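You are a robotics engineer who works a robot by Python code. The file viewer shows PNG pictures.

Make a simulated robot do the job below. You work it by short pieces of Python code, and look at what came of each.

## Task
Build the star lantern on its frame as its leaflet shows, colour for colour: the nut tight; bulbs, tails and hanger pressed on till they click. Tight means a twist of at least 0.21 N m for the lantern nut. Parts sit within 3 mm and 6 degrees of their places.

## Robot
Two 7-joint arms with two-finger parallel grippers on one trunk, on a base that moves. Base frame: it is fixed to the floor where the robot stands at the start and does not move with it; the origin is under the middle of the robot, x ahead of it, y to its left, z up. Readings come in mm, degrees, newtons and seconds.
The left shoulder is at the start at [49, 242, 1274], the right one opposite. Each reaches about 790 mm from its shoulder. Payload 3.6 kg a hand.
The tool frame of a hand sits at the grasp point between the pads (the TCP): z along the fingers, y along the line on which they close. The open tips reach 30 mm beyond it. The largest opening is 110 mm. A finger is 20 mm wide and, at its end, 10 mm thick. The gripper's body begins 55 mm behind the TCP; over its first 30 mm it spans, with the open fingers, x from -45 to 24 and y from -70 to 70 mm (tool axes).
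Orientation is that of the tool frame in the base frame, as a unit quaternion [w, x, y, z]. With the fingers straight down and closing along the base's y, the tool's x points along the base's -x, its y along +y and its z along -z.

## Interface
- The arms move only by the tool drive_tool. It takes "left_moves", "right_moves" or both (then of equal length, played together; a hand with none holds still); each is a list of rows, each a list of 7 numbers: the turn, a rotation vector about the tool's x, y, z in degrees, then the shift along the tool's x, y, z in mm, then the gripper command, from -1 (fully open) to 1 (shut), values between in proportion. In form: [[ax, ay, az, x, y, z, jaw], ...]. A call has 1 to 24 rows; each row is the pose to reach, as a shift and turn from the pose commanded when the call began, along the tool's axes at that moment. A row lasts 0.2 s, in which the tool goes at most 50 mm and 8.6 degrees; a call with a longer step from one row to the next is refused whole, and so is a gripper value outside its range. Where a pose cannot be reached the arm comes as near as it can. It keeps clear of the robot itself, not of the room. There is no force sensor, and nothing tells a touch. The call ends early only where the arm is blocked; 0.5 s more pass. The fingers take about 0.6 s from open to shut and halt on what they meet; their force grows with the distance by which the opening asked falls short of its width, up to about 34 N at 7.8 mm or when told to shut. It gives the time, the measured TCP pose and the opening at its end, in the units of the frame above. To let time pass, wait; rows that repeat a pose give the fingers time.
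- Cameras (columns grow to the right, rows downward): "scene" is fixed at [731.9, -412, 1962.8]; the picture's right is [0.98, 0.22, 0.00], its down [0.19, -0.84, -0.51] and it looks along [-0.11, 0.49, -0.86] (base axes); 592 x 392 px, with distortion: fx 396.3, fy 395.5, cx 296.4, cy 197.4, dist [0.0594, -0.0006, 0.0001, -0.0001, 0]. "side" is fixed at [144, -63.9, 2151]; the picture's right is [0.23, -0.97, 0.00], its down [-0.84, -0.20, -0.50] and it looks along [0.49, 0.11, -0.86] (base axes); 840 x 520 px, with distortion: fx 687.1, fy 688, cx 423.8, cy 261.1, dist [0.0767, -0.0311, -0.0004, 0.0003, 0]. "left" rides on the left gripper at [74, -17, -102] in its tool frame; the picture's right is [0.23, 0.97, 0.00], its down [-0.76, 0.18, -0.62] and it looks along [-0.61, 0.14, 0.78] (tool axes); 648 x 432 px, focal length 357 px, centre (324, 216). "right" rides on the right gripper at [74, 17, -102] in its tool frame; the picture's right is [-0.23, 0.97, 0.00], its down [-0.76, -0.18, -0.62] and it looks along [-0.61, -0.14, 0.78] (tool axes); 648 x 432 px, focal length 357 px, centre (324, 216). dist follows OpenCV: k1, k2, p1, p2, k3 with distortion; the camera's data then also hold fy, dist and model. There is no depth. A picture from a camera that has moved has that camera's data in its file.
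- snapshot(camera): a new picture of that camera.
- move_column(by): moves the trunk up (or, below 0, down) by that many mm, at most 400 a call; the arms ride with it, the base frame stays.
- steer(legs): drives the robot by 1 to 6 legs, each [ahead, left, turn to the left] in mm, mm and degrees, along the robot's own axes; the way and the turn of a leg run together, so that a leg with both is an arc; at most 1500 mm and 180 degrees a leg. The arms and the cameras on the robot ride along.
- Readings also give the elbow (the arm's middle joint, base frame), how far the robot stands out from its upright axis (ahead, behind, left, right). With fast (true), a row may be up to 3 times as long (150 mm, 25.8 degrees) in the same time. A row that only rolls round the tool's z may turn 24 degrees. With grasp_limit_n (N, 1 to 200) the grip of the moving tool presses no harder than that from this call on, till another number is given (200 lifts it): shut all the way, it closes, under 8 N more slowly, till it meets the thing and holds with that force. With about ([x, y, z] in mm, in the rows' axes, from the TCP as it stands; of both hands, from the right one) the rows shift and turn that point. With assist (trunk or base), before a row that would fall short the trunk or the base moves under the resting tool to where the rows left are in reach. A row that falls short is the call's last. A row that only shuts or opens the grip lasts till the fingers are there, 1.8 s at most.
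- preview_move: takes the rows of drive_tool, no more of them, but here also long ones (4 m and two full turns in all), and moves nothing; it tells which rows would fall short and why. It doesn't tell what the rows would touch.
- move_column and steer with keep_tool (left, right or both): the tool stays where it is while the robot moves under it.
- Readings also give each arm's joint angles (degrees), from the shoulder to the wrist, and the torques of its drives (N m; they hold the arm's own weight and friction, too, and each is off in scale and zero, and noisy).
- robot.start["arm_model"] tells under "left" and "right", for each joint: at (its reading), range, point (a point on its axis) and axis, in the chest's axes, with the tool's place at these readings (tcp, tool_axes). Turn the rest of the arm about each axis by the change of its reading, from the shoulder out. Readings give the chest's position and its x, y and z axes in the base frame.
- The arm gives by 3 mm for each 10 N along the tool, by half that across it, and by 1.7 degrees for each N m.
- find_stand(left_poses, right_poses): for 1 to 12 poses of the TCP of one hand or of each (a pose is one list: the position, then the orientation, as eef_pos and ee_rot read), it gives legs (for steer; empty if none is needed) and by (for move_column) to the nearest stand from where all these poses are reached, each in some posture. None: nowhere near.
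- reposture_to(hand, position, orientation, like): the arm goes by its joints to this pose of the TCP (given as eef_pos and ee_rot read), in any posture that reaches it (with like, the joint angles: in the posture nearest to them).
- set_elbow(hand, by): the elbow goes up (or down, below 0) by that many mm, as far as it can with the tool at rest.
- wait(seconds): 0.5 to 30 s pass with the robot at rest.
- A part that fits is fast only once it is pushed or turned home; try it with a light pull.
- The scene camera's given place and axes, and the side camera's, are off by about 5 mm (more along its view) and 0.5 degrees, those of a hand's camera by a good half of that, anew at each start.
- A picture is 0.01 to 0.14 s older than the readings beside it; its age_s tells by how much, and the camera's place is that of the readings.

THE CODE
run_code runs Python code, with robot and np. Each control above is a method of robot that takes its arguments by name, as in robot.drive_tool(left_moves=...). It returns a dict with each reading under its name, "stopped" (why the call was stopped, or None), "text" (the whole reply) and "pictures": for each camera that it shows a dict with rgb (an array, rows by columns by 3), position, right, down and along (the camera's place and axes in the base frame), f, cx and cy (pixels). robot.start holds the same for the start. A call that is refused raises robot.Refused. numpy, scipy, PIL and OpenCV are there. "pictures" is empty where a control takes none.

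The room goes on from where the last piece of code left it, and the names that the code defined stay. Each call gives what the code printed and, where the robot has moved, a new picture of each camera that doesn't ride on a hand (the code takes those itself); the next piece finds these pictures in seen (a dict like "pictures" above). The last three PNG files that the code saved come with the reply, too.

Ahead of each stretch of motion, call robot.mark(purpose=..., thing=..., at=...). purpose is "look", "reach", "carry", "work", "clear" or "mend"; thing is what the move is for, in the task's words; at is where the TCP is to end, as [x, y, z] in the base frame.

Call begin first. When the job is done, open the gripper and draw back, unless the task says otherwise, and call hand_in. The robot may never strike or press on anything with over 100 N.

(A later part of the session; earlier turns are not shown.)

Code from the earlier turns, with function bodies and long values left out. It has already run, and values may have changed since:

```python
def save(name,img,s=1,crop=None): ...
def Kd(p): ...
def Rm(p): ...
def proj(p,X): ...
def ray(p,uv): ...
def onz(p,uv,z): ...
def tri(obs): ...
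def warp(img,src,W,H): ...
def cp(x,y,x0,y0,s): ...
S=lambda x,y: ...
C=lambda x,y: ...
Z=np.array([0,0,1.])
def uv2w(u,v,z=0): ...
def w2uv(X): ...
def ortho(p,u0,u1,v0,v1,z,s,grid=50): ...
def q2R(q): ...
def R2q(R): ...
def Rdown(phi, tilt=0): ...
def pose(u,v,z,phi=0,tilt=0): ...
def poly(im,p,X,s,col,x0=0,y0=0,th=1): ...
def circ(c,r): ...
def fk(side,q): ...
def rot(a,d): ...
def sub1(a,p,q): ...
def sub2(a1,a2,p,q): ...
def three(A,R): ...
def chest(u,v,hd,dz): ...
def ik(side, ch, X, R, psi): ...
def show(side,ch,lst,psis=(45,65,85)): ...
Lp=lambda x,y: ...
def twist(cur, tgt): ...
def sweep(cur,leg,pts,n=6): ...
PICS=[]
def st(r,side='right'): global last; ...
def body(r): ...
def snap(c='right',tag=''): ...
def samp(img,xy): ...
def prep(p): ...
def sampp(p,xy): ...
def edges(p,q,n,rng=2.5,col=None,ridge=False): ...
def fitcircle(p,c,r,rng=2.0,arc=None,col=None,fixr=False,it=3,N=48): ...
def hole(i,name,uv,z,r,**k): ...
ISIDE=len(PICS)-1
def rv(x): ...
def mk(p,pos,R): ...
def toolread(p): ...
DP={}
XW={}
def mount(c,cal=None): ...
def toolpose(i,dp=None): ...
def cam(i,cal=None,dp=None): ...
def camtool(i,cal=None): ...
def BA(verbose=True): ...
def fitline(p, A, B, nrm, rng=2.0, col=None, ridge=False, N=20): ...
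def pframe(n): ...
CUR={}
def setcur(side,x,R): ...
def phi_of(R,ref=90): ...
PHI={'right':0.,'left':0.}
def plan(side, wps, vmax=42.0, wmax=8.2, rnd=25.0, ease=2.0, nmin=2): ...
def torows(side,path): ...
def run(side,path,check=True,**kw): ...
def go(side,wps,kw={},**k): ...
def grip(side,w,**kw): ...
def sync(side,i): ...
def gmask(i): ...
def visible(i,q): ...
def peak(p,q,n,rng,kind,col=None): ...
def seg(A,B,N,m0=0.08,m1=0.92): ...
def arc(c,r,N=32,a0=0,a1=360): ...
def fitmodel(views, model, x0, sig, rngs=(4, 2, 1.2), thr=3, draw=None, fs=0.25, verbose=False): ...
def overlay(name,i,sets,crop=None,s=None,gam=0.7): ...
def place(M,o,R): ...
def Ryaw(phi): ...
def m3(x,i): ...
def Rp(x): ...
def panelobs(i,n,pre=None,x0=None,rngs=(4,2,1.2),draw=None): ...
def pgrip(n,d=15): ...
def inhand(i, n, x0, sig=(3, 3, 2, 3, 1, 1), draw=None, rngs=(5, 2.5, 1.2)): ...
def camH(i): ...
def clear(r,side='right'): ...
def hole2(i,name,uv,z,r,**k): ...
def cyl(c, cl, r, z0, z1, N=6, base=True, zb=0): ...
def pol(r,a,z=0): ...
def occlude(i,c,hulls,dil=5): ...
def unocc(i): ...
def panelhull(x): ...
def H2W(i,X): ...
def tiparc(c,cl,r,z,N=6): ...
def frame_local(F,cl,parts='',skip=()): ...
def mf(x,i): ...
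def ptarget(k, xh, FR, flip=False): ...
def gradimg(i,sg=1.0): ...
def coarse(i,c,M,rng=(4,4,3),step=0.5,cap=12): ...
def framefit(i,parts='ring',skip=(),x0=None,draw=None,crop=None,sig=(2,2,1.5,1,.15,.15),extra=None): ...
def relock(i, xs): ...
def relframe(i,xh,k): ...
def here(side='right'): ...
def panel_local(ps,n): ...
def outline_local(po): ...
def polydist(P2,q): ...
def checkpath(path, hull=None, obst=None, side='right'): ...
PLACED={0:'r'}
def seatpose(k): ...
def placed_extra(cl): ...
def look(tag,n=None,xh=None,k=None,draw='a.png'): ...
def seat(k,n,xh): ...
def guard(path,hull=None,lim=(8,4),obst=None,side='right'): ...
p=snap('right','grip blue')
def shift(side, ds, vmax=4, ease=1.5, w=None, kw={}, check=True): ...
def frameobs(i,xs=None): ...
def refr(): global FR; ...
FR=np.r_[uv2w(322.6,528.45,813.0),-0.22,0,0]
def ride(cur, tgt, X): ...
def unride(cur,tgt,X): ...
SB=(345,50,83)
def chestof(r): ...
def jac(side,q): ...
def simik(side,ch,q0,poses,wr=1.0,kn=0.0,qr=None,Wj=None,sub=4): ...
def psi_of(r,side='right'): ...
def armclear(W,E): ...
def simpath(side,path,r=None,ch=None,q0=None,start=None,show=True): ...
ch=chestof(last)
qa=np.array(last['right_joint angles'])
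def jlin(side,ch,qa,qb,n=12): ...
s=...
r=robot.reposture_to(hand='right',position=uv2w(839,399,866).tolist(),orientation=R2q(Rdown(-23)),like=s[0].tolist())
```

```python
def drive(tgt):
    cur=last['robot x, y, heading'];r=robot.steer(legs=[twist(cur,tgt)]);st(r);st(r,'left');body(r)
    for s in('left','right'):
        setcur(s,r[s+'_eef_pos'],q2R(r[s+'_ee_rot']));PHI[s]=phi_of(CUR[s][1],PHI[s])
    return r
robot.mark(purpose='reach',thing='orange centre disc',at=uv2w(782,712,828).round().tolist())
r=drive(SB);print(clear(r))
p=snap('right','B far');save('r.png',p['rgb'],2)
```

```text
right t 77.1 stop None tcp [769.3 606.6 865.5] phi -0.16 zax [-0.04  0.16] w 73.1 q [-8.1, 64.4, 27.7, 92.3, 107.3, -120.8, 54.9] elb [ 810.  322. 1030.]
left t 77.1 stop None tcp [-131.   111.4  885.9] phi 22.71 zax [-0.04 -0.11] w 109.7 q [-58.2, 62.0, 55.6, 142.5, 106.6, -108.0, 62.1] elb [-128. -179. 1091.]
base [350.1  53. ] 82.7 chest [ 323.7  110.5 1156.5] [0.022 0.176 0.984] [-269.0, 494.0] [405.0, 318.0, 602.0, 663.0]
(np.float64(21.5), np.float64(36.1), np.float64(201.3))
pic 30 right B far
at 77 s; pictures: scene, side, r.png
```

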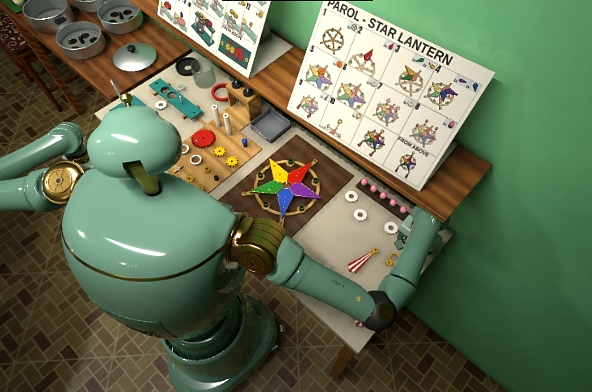

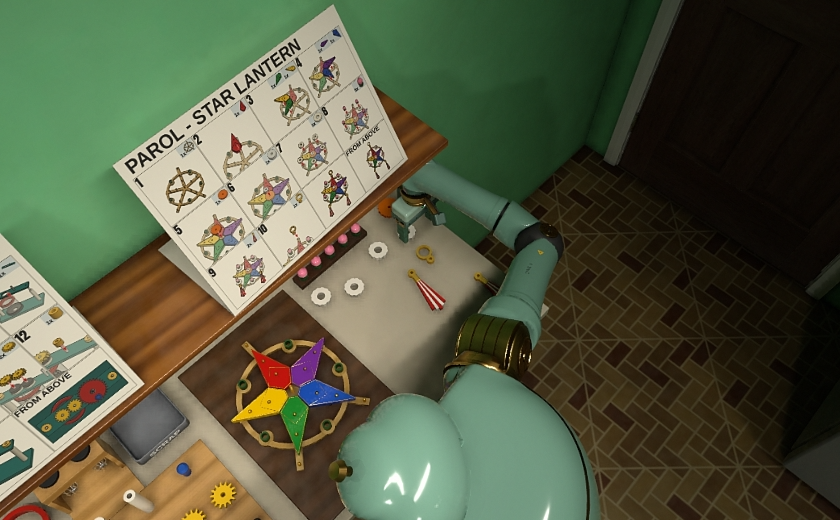

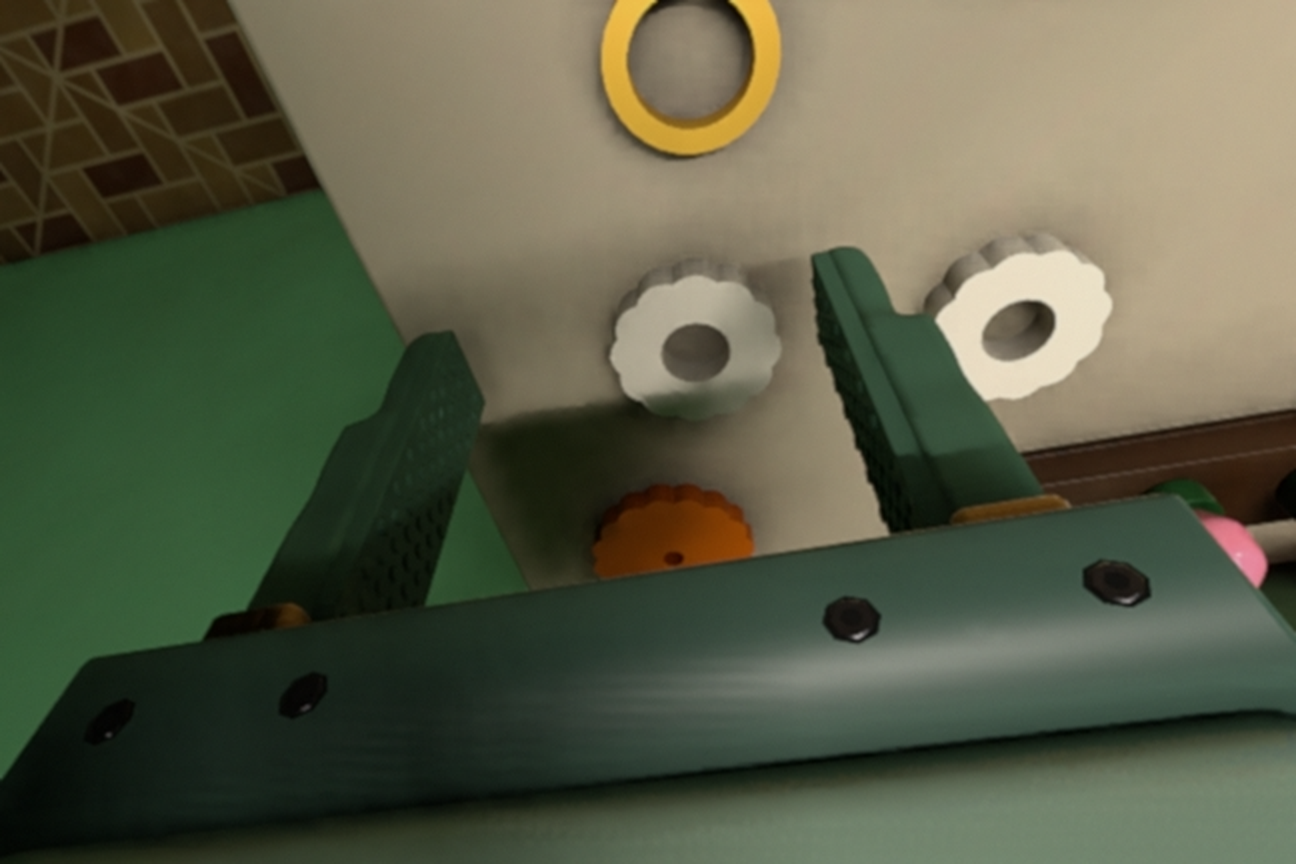

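```python
hole2(30,'w4',Lp(696,352),806.5,8.7);hole2(30,'w3',Lp(1018,330),806.5,8.7);hole2(30,'orange',Lp(674,558),805,3.3)
BA(False);print(DP[30].round(2),{n:w2uv(XW[n]).round(1) for n in('w3','w4','orange','bulb5','hang_e')},refr())
a=ortho(cam(30),720,820,540,750,806.5,7,grid=10);b=ortho(cam(ISIDE),720,820,540,750,806.5,7,grid=10);save('a.png',np.hstack([a,b]))
```

```text
30 w4 [760.34 632.34 806.5 ] 8.82 0.08
30 w3 [679.68 644.17 806.5 ] 8.84 0.11
30 orange [782.07 709.94 805.  ] 3.23 0.12
frame [322.62 528.47 813.01] [-0.2494  1.0008] 0.63
[-0.16  0.88  0.33  0.02  0.01 -0.01] {'w3': array([678.8, 645.4, 806.3]), 'w4': array([759.7, 633.4, 806.3]), 'orange': array([781.7, 711.6, 804.4]), 'bulb5': array([674.2, 712. , 833.5]), 'hang_e': array([743.5, 542.6, 804.3])} [ 5.43636969e+02  2.96359165e+02  8.13009036e+02 -2.49358644e-01
  1.00077271e+00]
at 77 s; pictures: a.png
```

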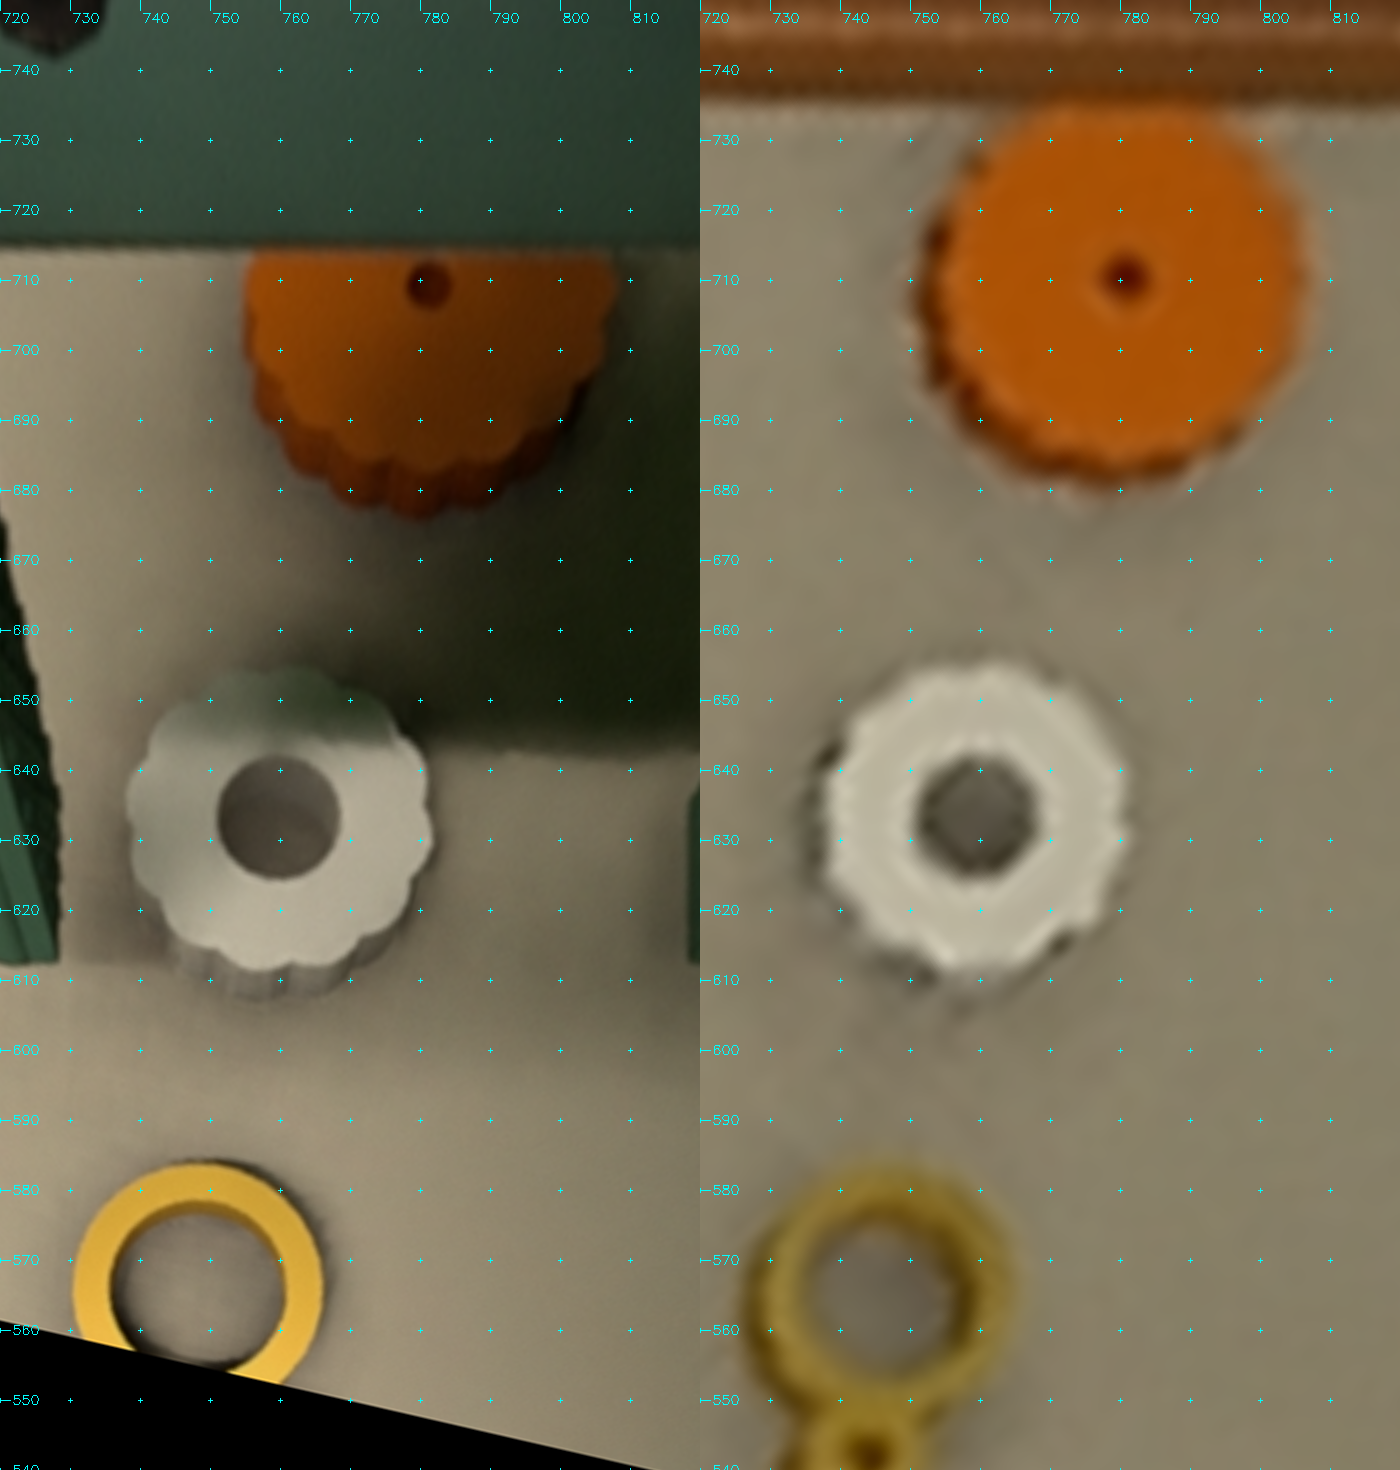

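```python
sync('right',30);g=w2uv(XW['orange'])
path=guard(plan('right',[(g[0],g[1],852,0,68),(g[0],g[1],829,0,68)],vmax=22,rnd=12,ease=2.5));o,cl,mg=simpath('right',path);assert cl>8 and mg>3
r=run('right',path);print(clear(r))
r=grip('right',0,grasp_limit_n=15)
p=snap('right','grip disc');save('r.png',p['rgb'],2);i=len(PICS)-1
a=ortho(camH(i),-40,40,-40,40,-24.5,12,grid=10);save('a.png',np.uint8(255*(a/255.)**0.6))
```

```text
sync: actual-assumed [-0.28  0.87 -0.14] [0.   0.04 0.03]
rows 9 min shelf 21.8 min obstacle 401.8 at row 0.0
shelf clearance wrist/forearm/elbow [ 22.  37. 114.] joint margins [ 59.  80. 121.  52.  57.  44. 118.] elbow z min 1020 end [  40.   58.   -6.   54.   89. -115.   34.] [ 738.  424. 1020.]
right t 79.2 stop None tcp [782.5 711.1 830.8] phi -0.25 zax [0. 0.] w 67.8 q [40.4, 57.9, -7.1, 53.7, 89.9, -114.3, 34.2] elb [ 738.  423. 1022.]
(np.float64(56.2), np.float64(67.7), np.float64(116.4))
right t 80.4 stop None tcp [782.7 711.1 830.8] phi 0.16 zax [0. 0.] w 52.2 q [40.4, 57.9, -7.0, 53.6, 89.9, -114.4, 33.7] elb [ 736.  426. 1021.]
pic 31 right grip disc
at 80 s; pictures: scene, side, r.png, a.png
```

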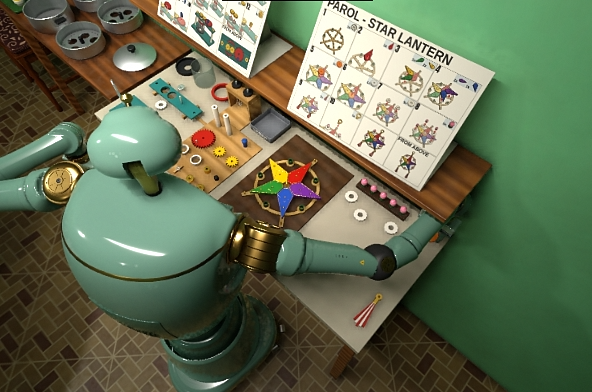

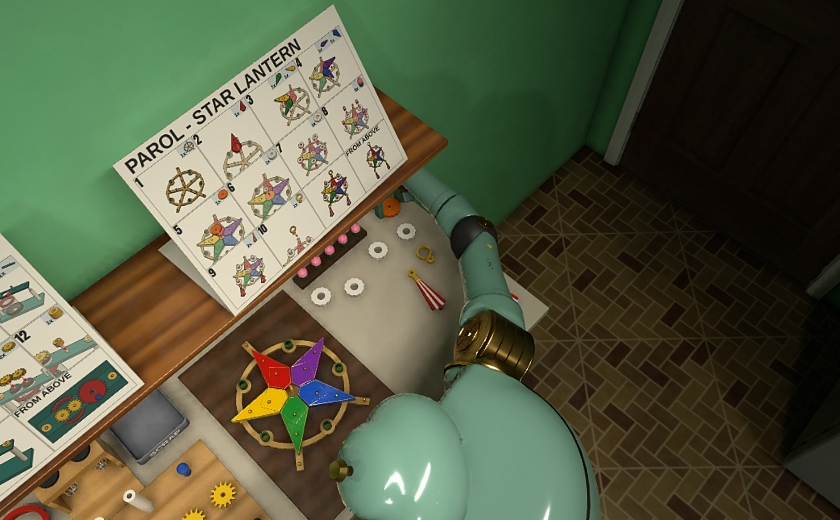

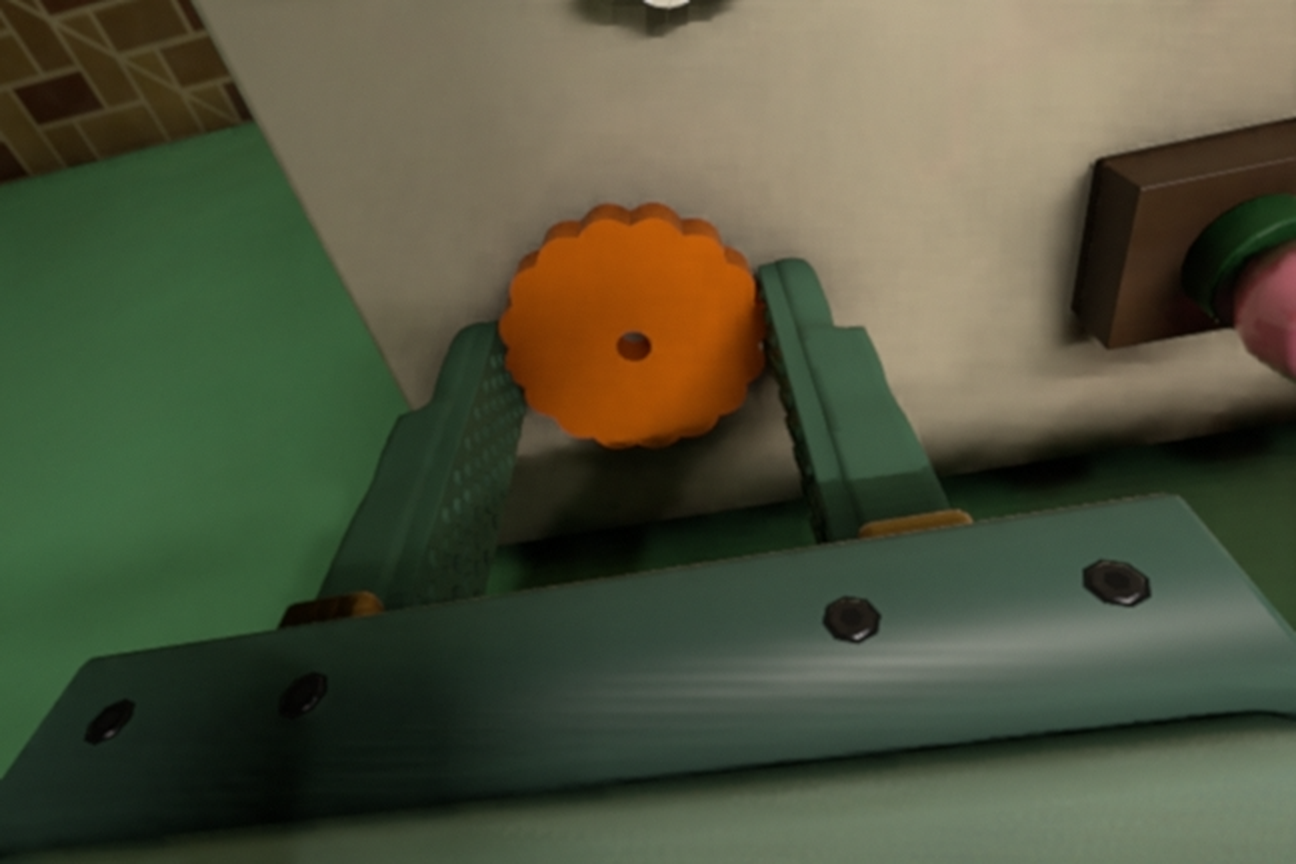

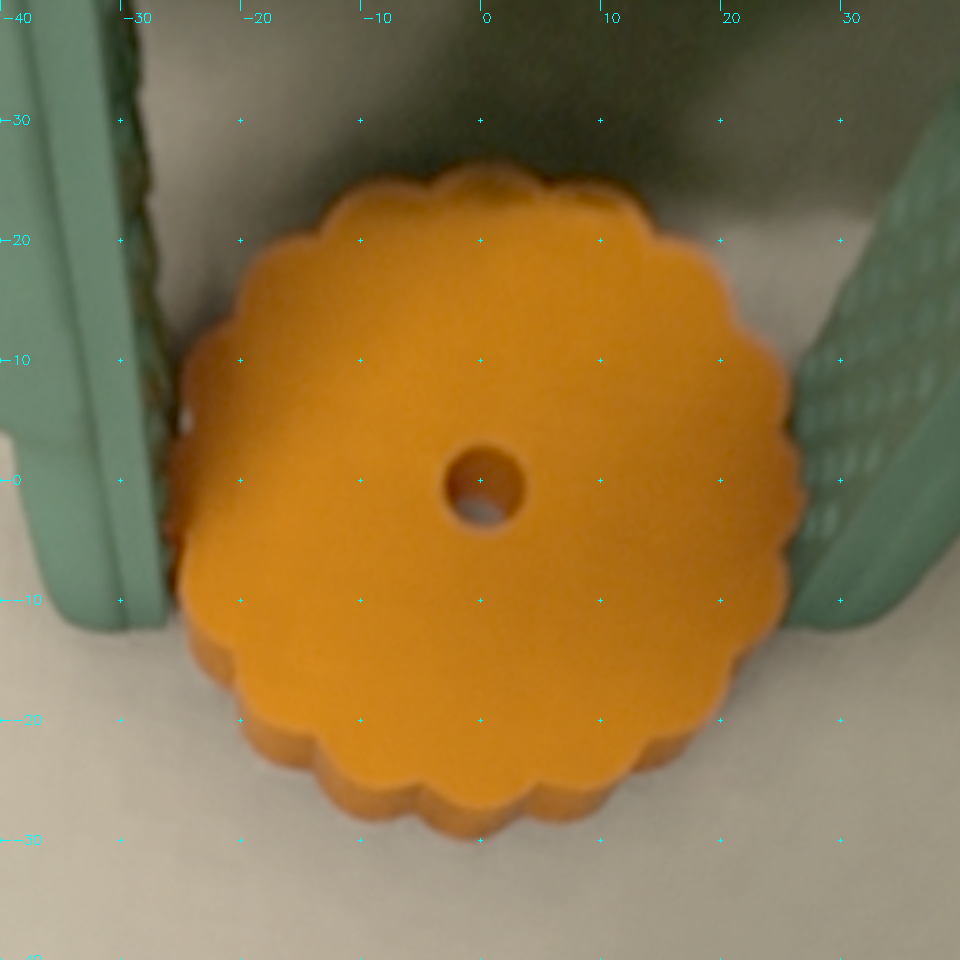

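```python
def lobed(R,rl,N,rh,a0,half=32):
    out=[(*arc([0,0,0],rh,40),'edge',None)]
    for k in range(N):
        a=a0+360*k/N;out.append((*arc(pol(R-rl,a),rl,5,a-half,a+half),'edge',None))
    return out
def fitlobed(i,c,x0,sig,N,draw=None,rngs=(3,1.5,1.2)):
    m=lambda x,i:place(lobed(x[6],x[7],N,x[8],0),x[:3],Rp(x))
    x,sd=fitmodel([(i,c)],m,x0,sig,rngs=rngs,draw=draw,verbose=True);print(i,w2uv(x[:3]).round(2),x[3:].round(2),'sd',sd.round(2));return x
x30=fitlobed(30,cam(30),np.r_[XW['orange'],0,0,0,26.9,5.5,3.4],[1,1,0,5,0,0,1,1,1],16)
x31=fitlobed(31,camH(31),np.r_[uv2w(0.4,-0.3,-25.2),-1,0,0,26.9,5.5,3.4],[1,1,0,5,0,0,1,1,1],16,draw='a.png')
print(w2uv(toolpose(31)[0]))
```

```text
n 55 mad 0.144 inl 0.98
30 [781.71 711.48 804.42] [-0.29  0.    0.   27.04  5.18  3.21] sd [0.04 0.05 0.   0.19 0.   0.   0.05 0.39 0.05]
n 94 mad 0.134 inl 0.95
31 [  0.45  -0.12 -25.2 ] [-0.62  0.    0.   27.06  5.47  3.43] sd [0.01 0.01 0.   0.09 0.   0.   0.02 0.23 0.01]
[783.10820255 711.74212343 830.23622658]
at 80 s; pictures: a.png
```

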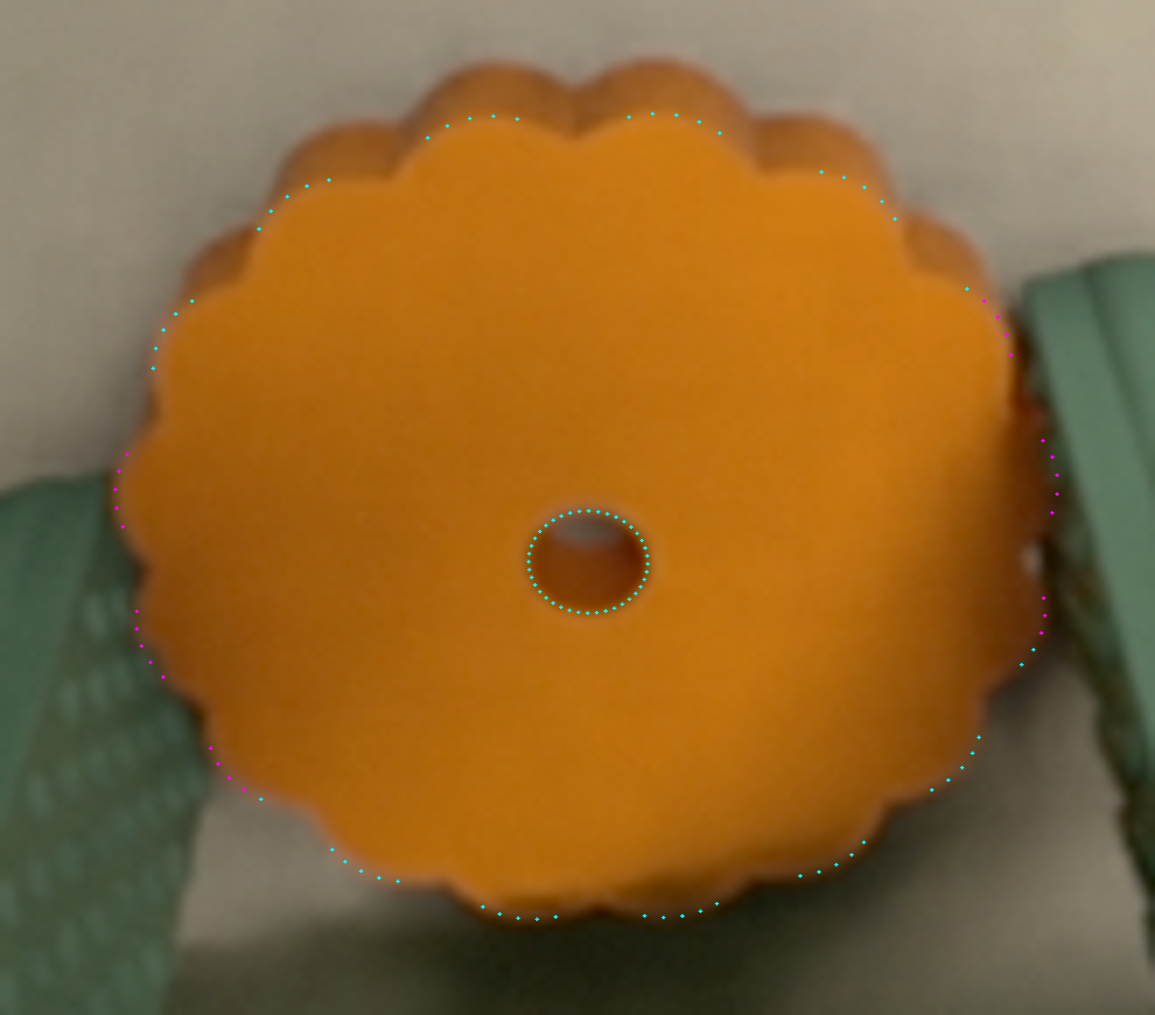

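```python
xd=x31.copy()
def dischull(x,R=27.2,T=8): return np.vstack([circ(x[:3],R)[::3],circ(x[:3]-T*Z,R)[::3]])
c=here();f0=w2uv(FR[:3]);ph=30;tg=w2uv(FR[:3]-rot(Z,ph)@xd[:3]*[1,1,0])
path=guard(plan('right',[(c[0]-2,c[1]-6,858,0,0),(700,610,866,6,0),(400,495,887,ph,0),(tg[0],tg[1],886,ph,0)],vmax=38,rnd=25,ease=2.5),dischull(xd),lim=(8,3))
o,cl,mg=simpath('right',path);assert cl>8 and mg>3
robot.mark(purpose='carry',thing='orange centre disc',at=uv2w(tg[0],tg[1],858).round().tolist())
r=run('right',path);print(clear(r))
p=snap('right','hover disc');save('r.png',p['rgb'],2);i=len(PICS)-1
xd=fitlobed(i,camH(i),xd,[1,1,1,5,.5,.5,0,0,0],16)
occlude(i,cam(i),[H2W(i,dischull(xd))]+[panelhull(seatpose(k_)) for k_ in PLACED],dil=9)
xs_=framefit(i,skip=tuple(PLACED),draw='a.png',parts='ring nostud');relock(i,xs_);sync('right',i);print(w2uv(H2W(i,xd[:3])[0]-FR[:3]).round(2))
```

```text
rows 18 min shelf 10.3 min obstacle 4.3 at row 17.75
shelf clearance wrist/forearm/elbow [ 10.  28. 103.] joint margins [64. 56. 93. 16. 44. 20. 58.] elbow z min 987 end [  59.   33.  -54.  113.  119. -144.  113.] [594. 482. 987.]
right t 84.3 stop None tcp [321.9 528.8 886.3] phi 30.0 zax [ 0.11 -0.03] w 52.2 q [61.3, 34.1, -56.1, 112.2, 117.8, -140.9, 111.3] elb [595. 486. 994.]
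(np.float64(9.8), np.float64(31.0), np.float64(95.6))
pic 32 right hover disc
n 91 mad 0.169 inl 0.99
32 [  0.5    0.05 -25.3 ] [-4.700e-01  1.000e-02 -1.700e-01  2.706e+01  5.470e+00  3.430e+00] sd [0.06 0.06 0.15 0.12 0.15 0.12 0.   0.   0.  ]
n 236 mad 0.293 inl 0.91
frame 32 coarse [-2.  1. -1.] -> [320.87 529.73 812.19] [-0.23  0.05 -0.08] sd [0.05 0.04 0.03 0.03 0.03 0.06]
hand [323.66 527.83 886.62] 30.05 dp [ 1.83 -1.22  0.81] [-0.05  0.08  0.01]
sync: actual-assumed [ 1.5  -0.49  0.62] [-0.03 -0.08  0.05]
[ 1.5  -0.33 48.32]
at 84 s; pictures: scene, side, r.png, a.png
```

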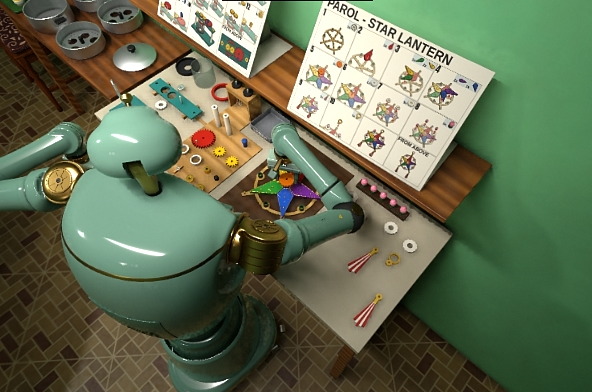

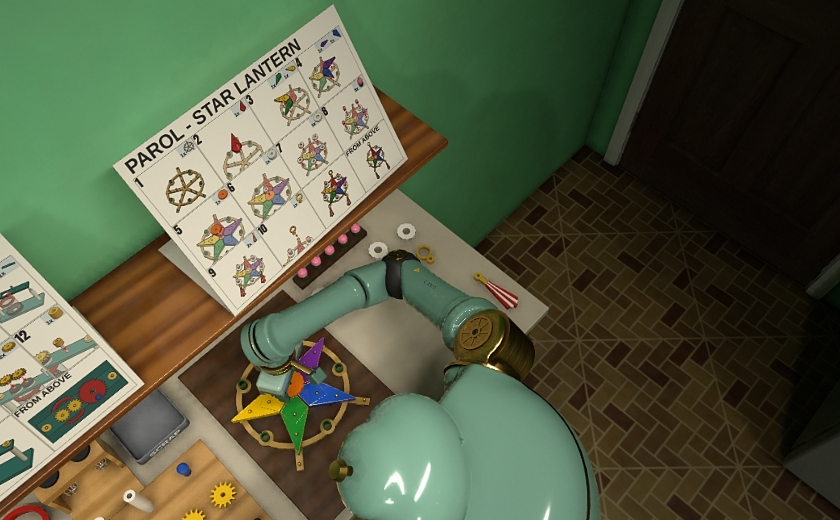

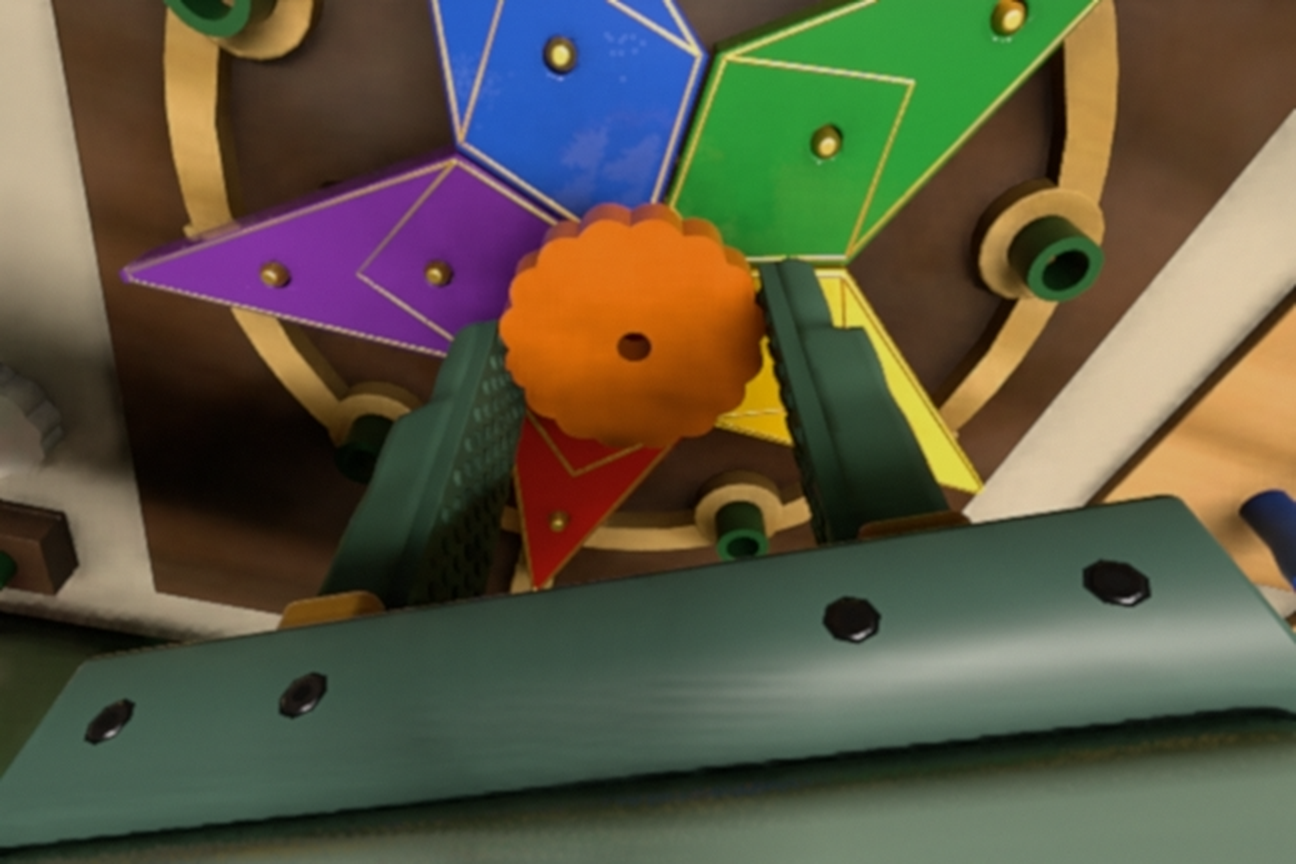

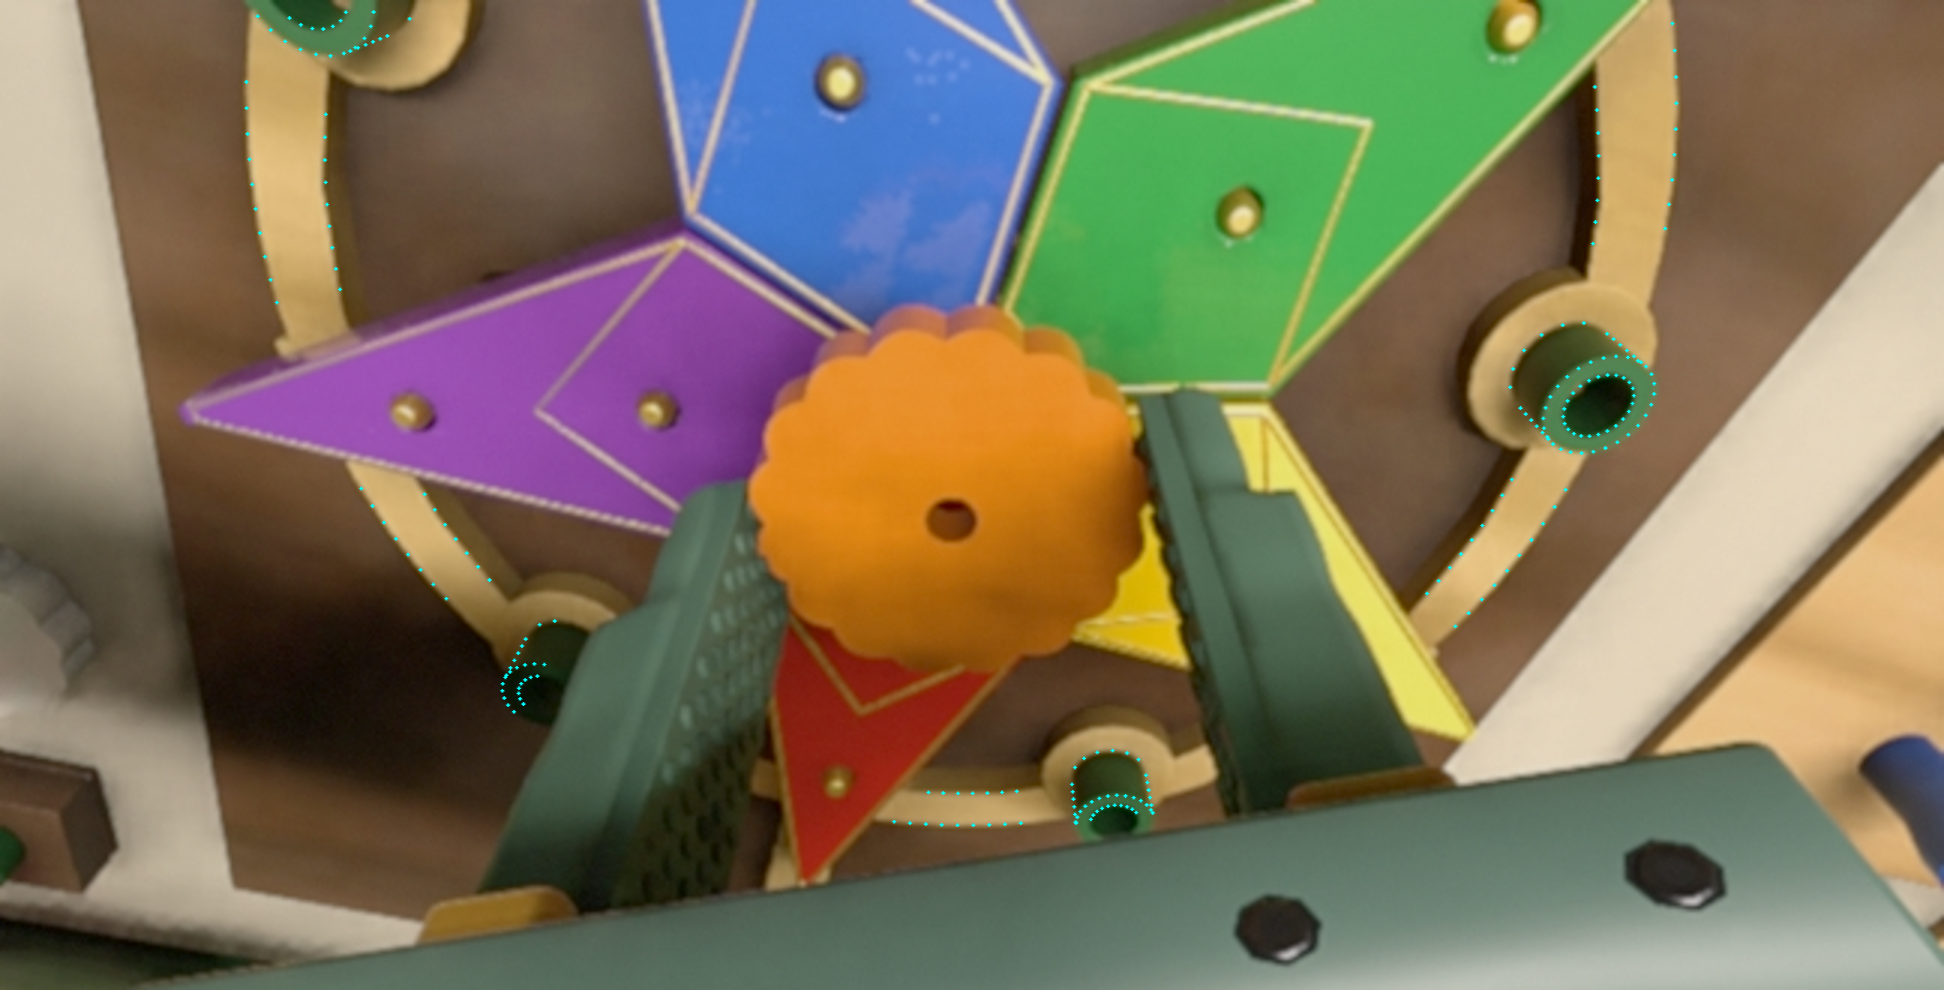

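```python
def lookframe(i,hull,parts='ring nostud',draw='a.png',more=()):
    occlude(i,cam(i),([H2W(i,hull)] if hull is not None else [])+[panelhull(seatpose(k_)) for k_ in PLACED]+list(more),dil=9)
    xs_=framefit(i,skip=tuple(PLACED),draw=draw,parts=parts);relock(i,xs_);sync(PICS[i]['cam'],i)
def lookdisc(tag):
    global xd,i
    p=snap('right',tag);save('r.png',p['rgb'],2);i=len(PICS)-1
    xd=fitlobed(i,camH(i),xd,[1,1,1,5,.5,.5,0,0,0],16);lookframe(i,dischull(xd),draw=None)
    e=w2uv(H2W(i,xd[:3])[0]-FR[:3]);print('disc top centre from frame centre',e.round(2));return e
r=shift('right',[[-1.5,0.3,-3.4]],vmax=2)
e=lookdisc('disc near');save('a.png',PICS[i]['rgb'],12,(290,150,345,200))
```

```text
right t 85.4 stop None tcp [321.1 529.2 883.7] phi 30.0 zax [-0.03 -0.11] w 52.2 q [60.6, 33.7, -55.8, 111.8, 116.7, -140.6, 110.7] elb [595. 486. 992.]
pic 33 right disc near
n 89 mad 0.195 inl 0.98
33 [ 4.800e-01 -2.000e-02 -2.521e+01] [-0.68 -0.37 -0.33 27.06  5.47  3.43] sd [0.08 0.08 0.19 0.15 0.23 0.15 0.   0.   0.  ]
n 229 mad 0.3 inl 0.89
frame 33 coarse [-1.   1.   0.5] -> [321.61 529.57 813.5 ] [-0.23 -0.09 -0.13] sd [0.06 0.04 0.03 0.03 0.03 0.06]
hand [322.3  527.72 882.54] 29.99 dp [ 1.15 -1.23 -0.5 ] [0.09 0.13 0.01]
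sync: actual-assumed [ 0.15 -0.41 -0.68] [ 0.04  0.13 -0.06]
disc top centre from frame centre [ 0.11 -0.5  44.32]
at 85 s; pictures: scene, side, r.png, a.png
```

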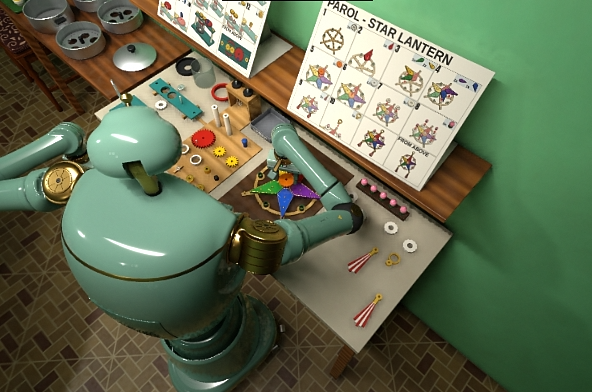

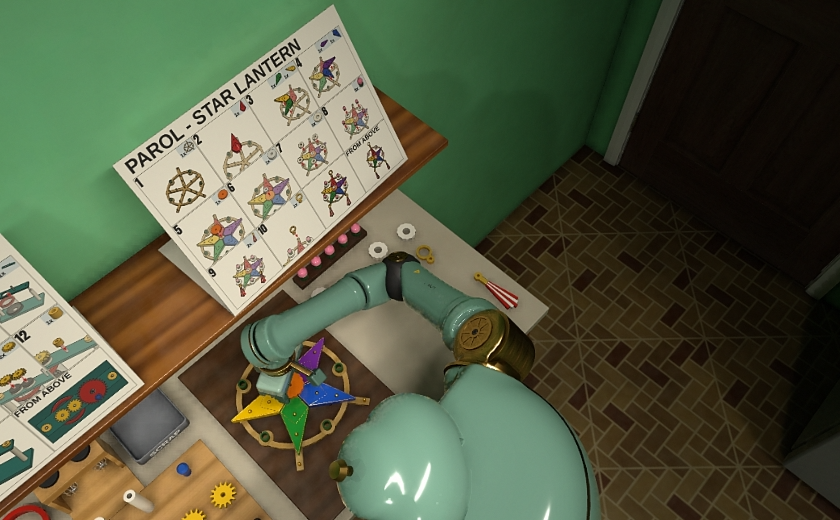

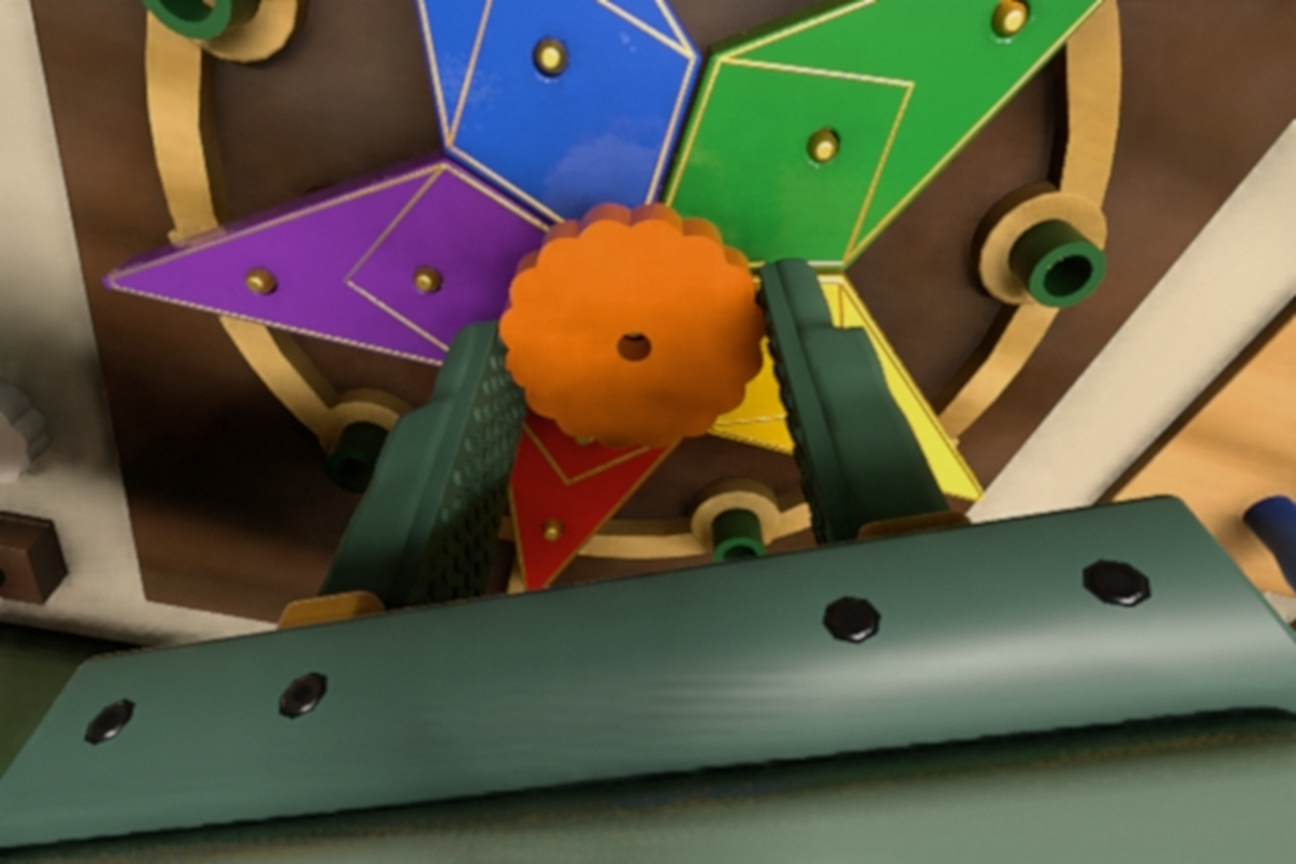

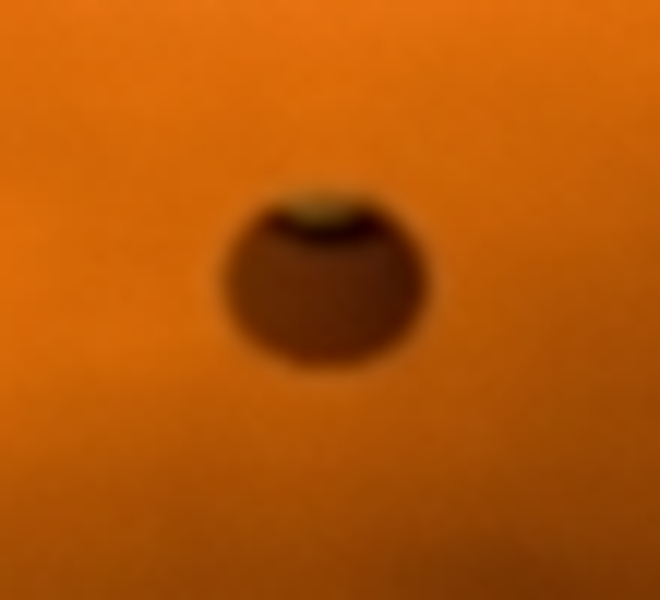

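```python
r=shift('right',[[-0.05,0.35,-1.0],[-0.05,0.35,-5.5]],vmax=2.5)
e=lookdisc('disc in');save('a.png',PICS[i]['rgb'],12,(290,150,345,200))
if e[2]<40 and abs(xd[4])<1.5 and abs(xd[5])<1.5:
    r=shift('right',[[-e[0]*0.7,-e[1]*0.7,20.4-e[2]]],vmax=6)
    e=lookdisc('disc down')
```

```text
right t 86.4 stop None tcp [321.4 528.4 878.3] phi 30.0 zax [ 0.11 -0.03] w 52.2 q [59.6, 33.4, -55.5, 111.5, 115.3, -140.2, 109.8] elb [595. 479. 987.]
pic 34 right disc in
n 92 mad 0.155 inl 0.98
34 [  0.5   -0.   -25.34] [-0.72 -0.3  -0.39 27.06  5.47  3.43] sd [0.06 0.05 0.13 0.11 0.14 0.1  0.   0.   0.  ]
n 197 mad 0.291 inl 0.93
frame 34 coarse [-0.5  0.5  0.5] -> [322.36 529.16 813.91] [-0.24 -0.15 -0.18] sd [0.06 0.03 0.03 0.03 0.03 0.06]
hand [322.09 527.78 876.88] 29.99 dp [ 0.44 -0.87 -0.91] [0.15 0.18 0.02]
sync: actual-assumed [-0.16 -0.3  -0.16] [ 0.05  0.   -0.  ]
disc top centre from frame centre [-0.09 -0.39 38.54]
right t 87.8 stop None tcp [320.  529.5 864.3] phi 30.0 zax [0.03 0.11] w 52.2 q [57.0, 32.8, -54.6, 110.6, 111.6, -139.0, 107.3] elb [593. 478. 978.]
pic 35 right disc down
n 80 mad 0.267 inl 0.91
35 [  0.41  -0.12 -22.58] [ 0.58 -1.05 -1.12 27.06  5.47  3.43] sd [0.09 0.09 0.22 0.17 0.24 0.2  0.   0.   0.  ]
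n 194 mad 0.3 inl 0.9
frame 35 coarse [-1.5  1.   0. ] -> [321.26 529.48 813.41] [-0.25 -0.09 -0.09] sd [0.06 0.03 0.03 0.03 0.04 0.06]
hand [321.55 528.28 863.43] 30.02 dp [ 1.42 -1.11 -0.41] [0.09 0.09 0.03]
sync: actual-assumed [-0.61  0.22  4.69] [0.18 0.03 0.03]
disc top centre from frame centre [-0.67  0.03 27.85]
at 88 s; pictures: scene, side, a.png, r.png
```

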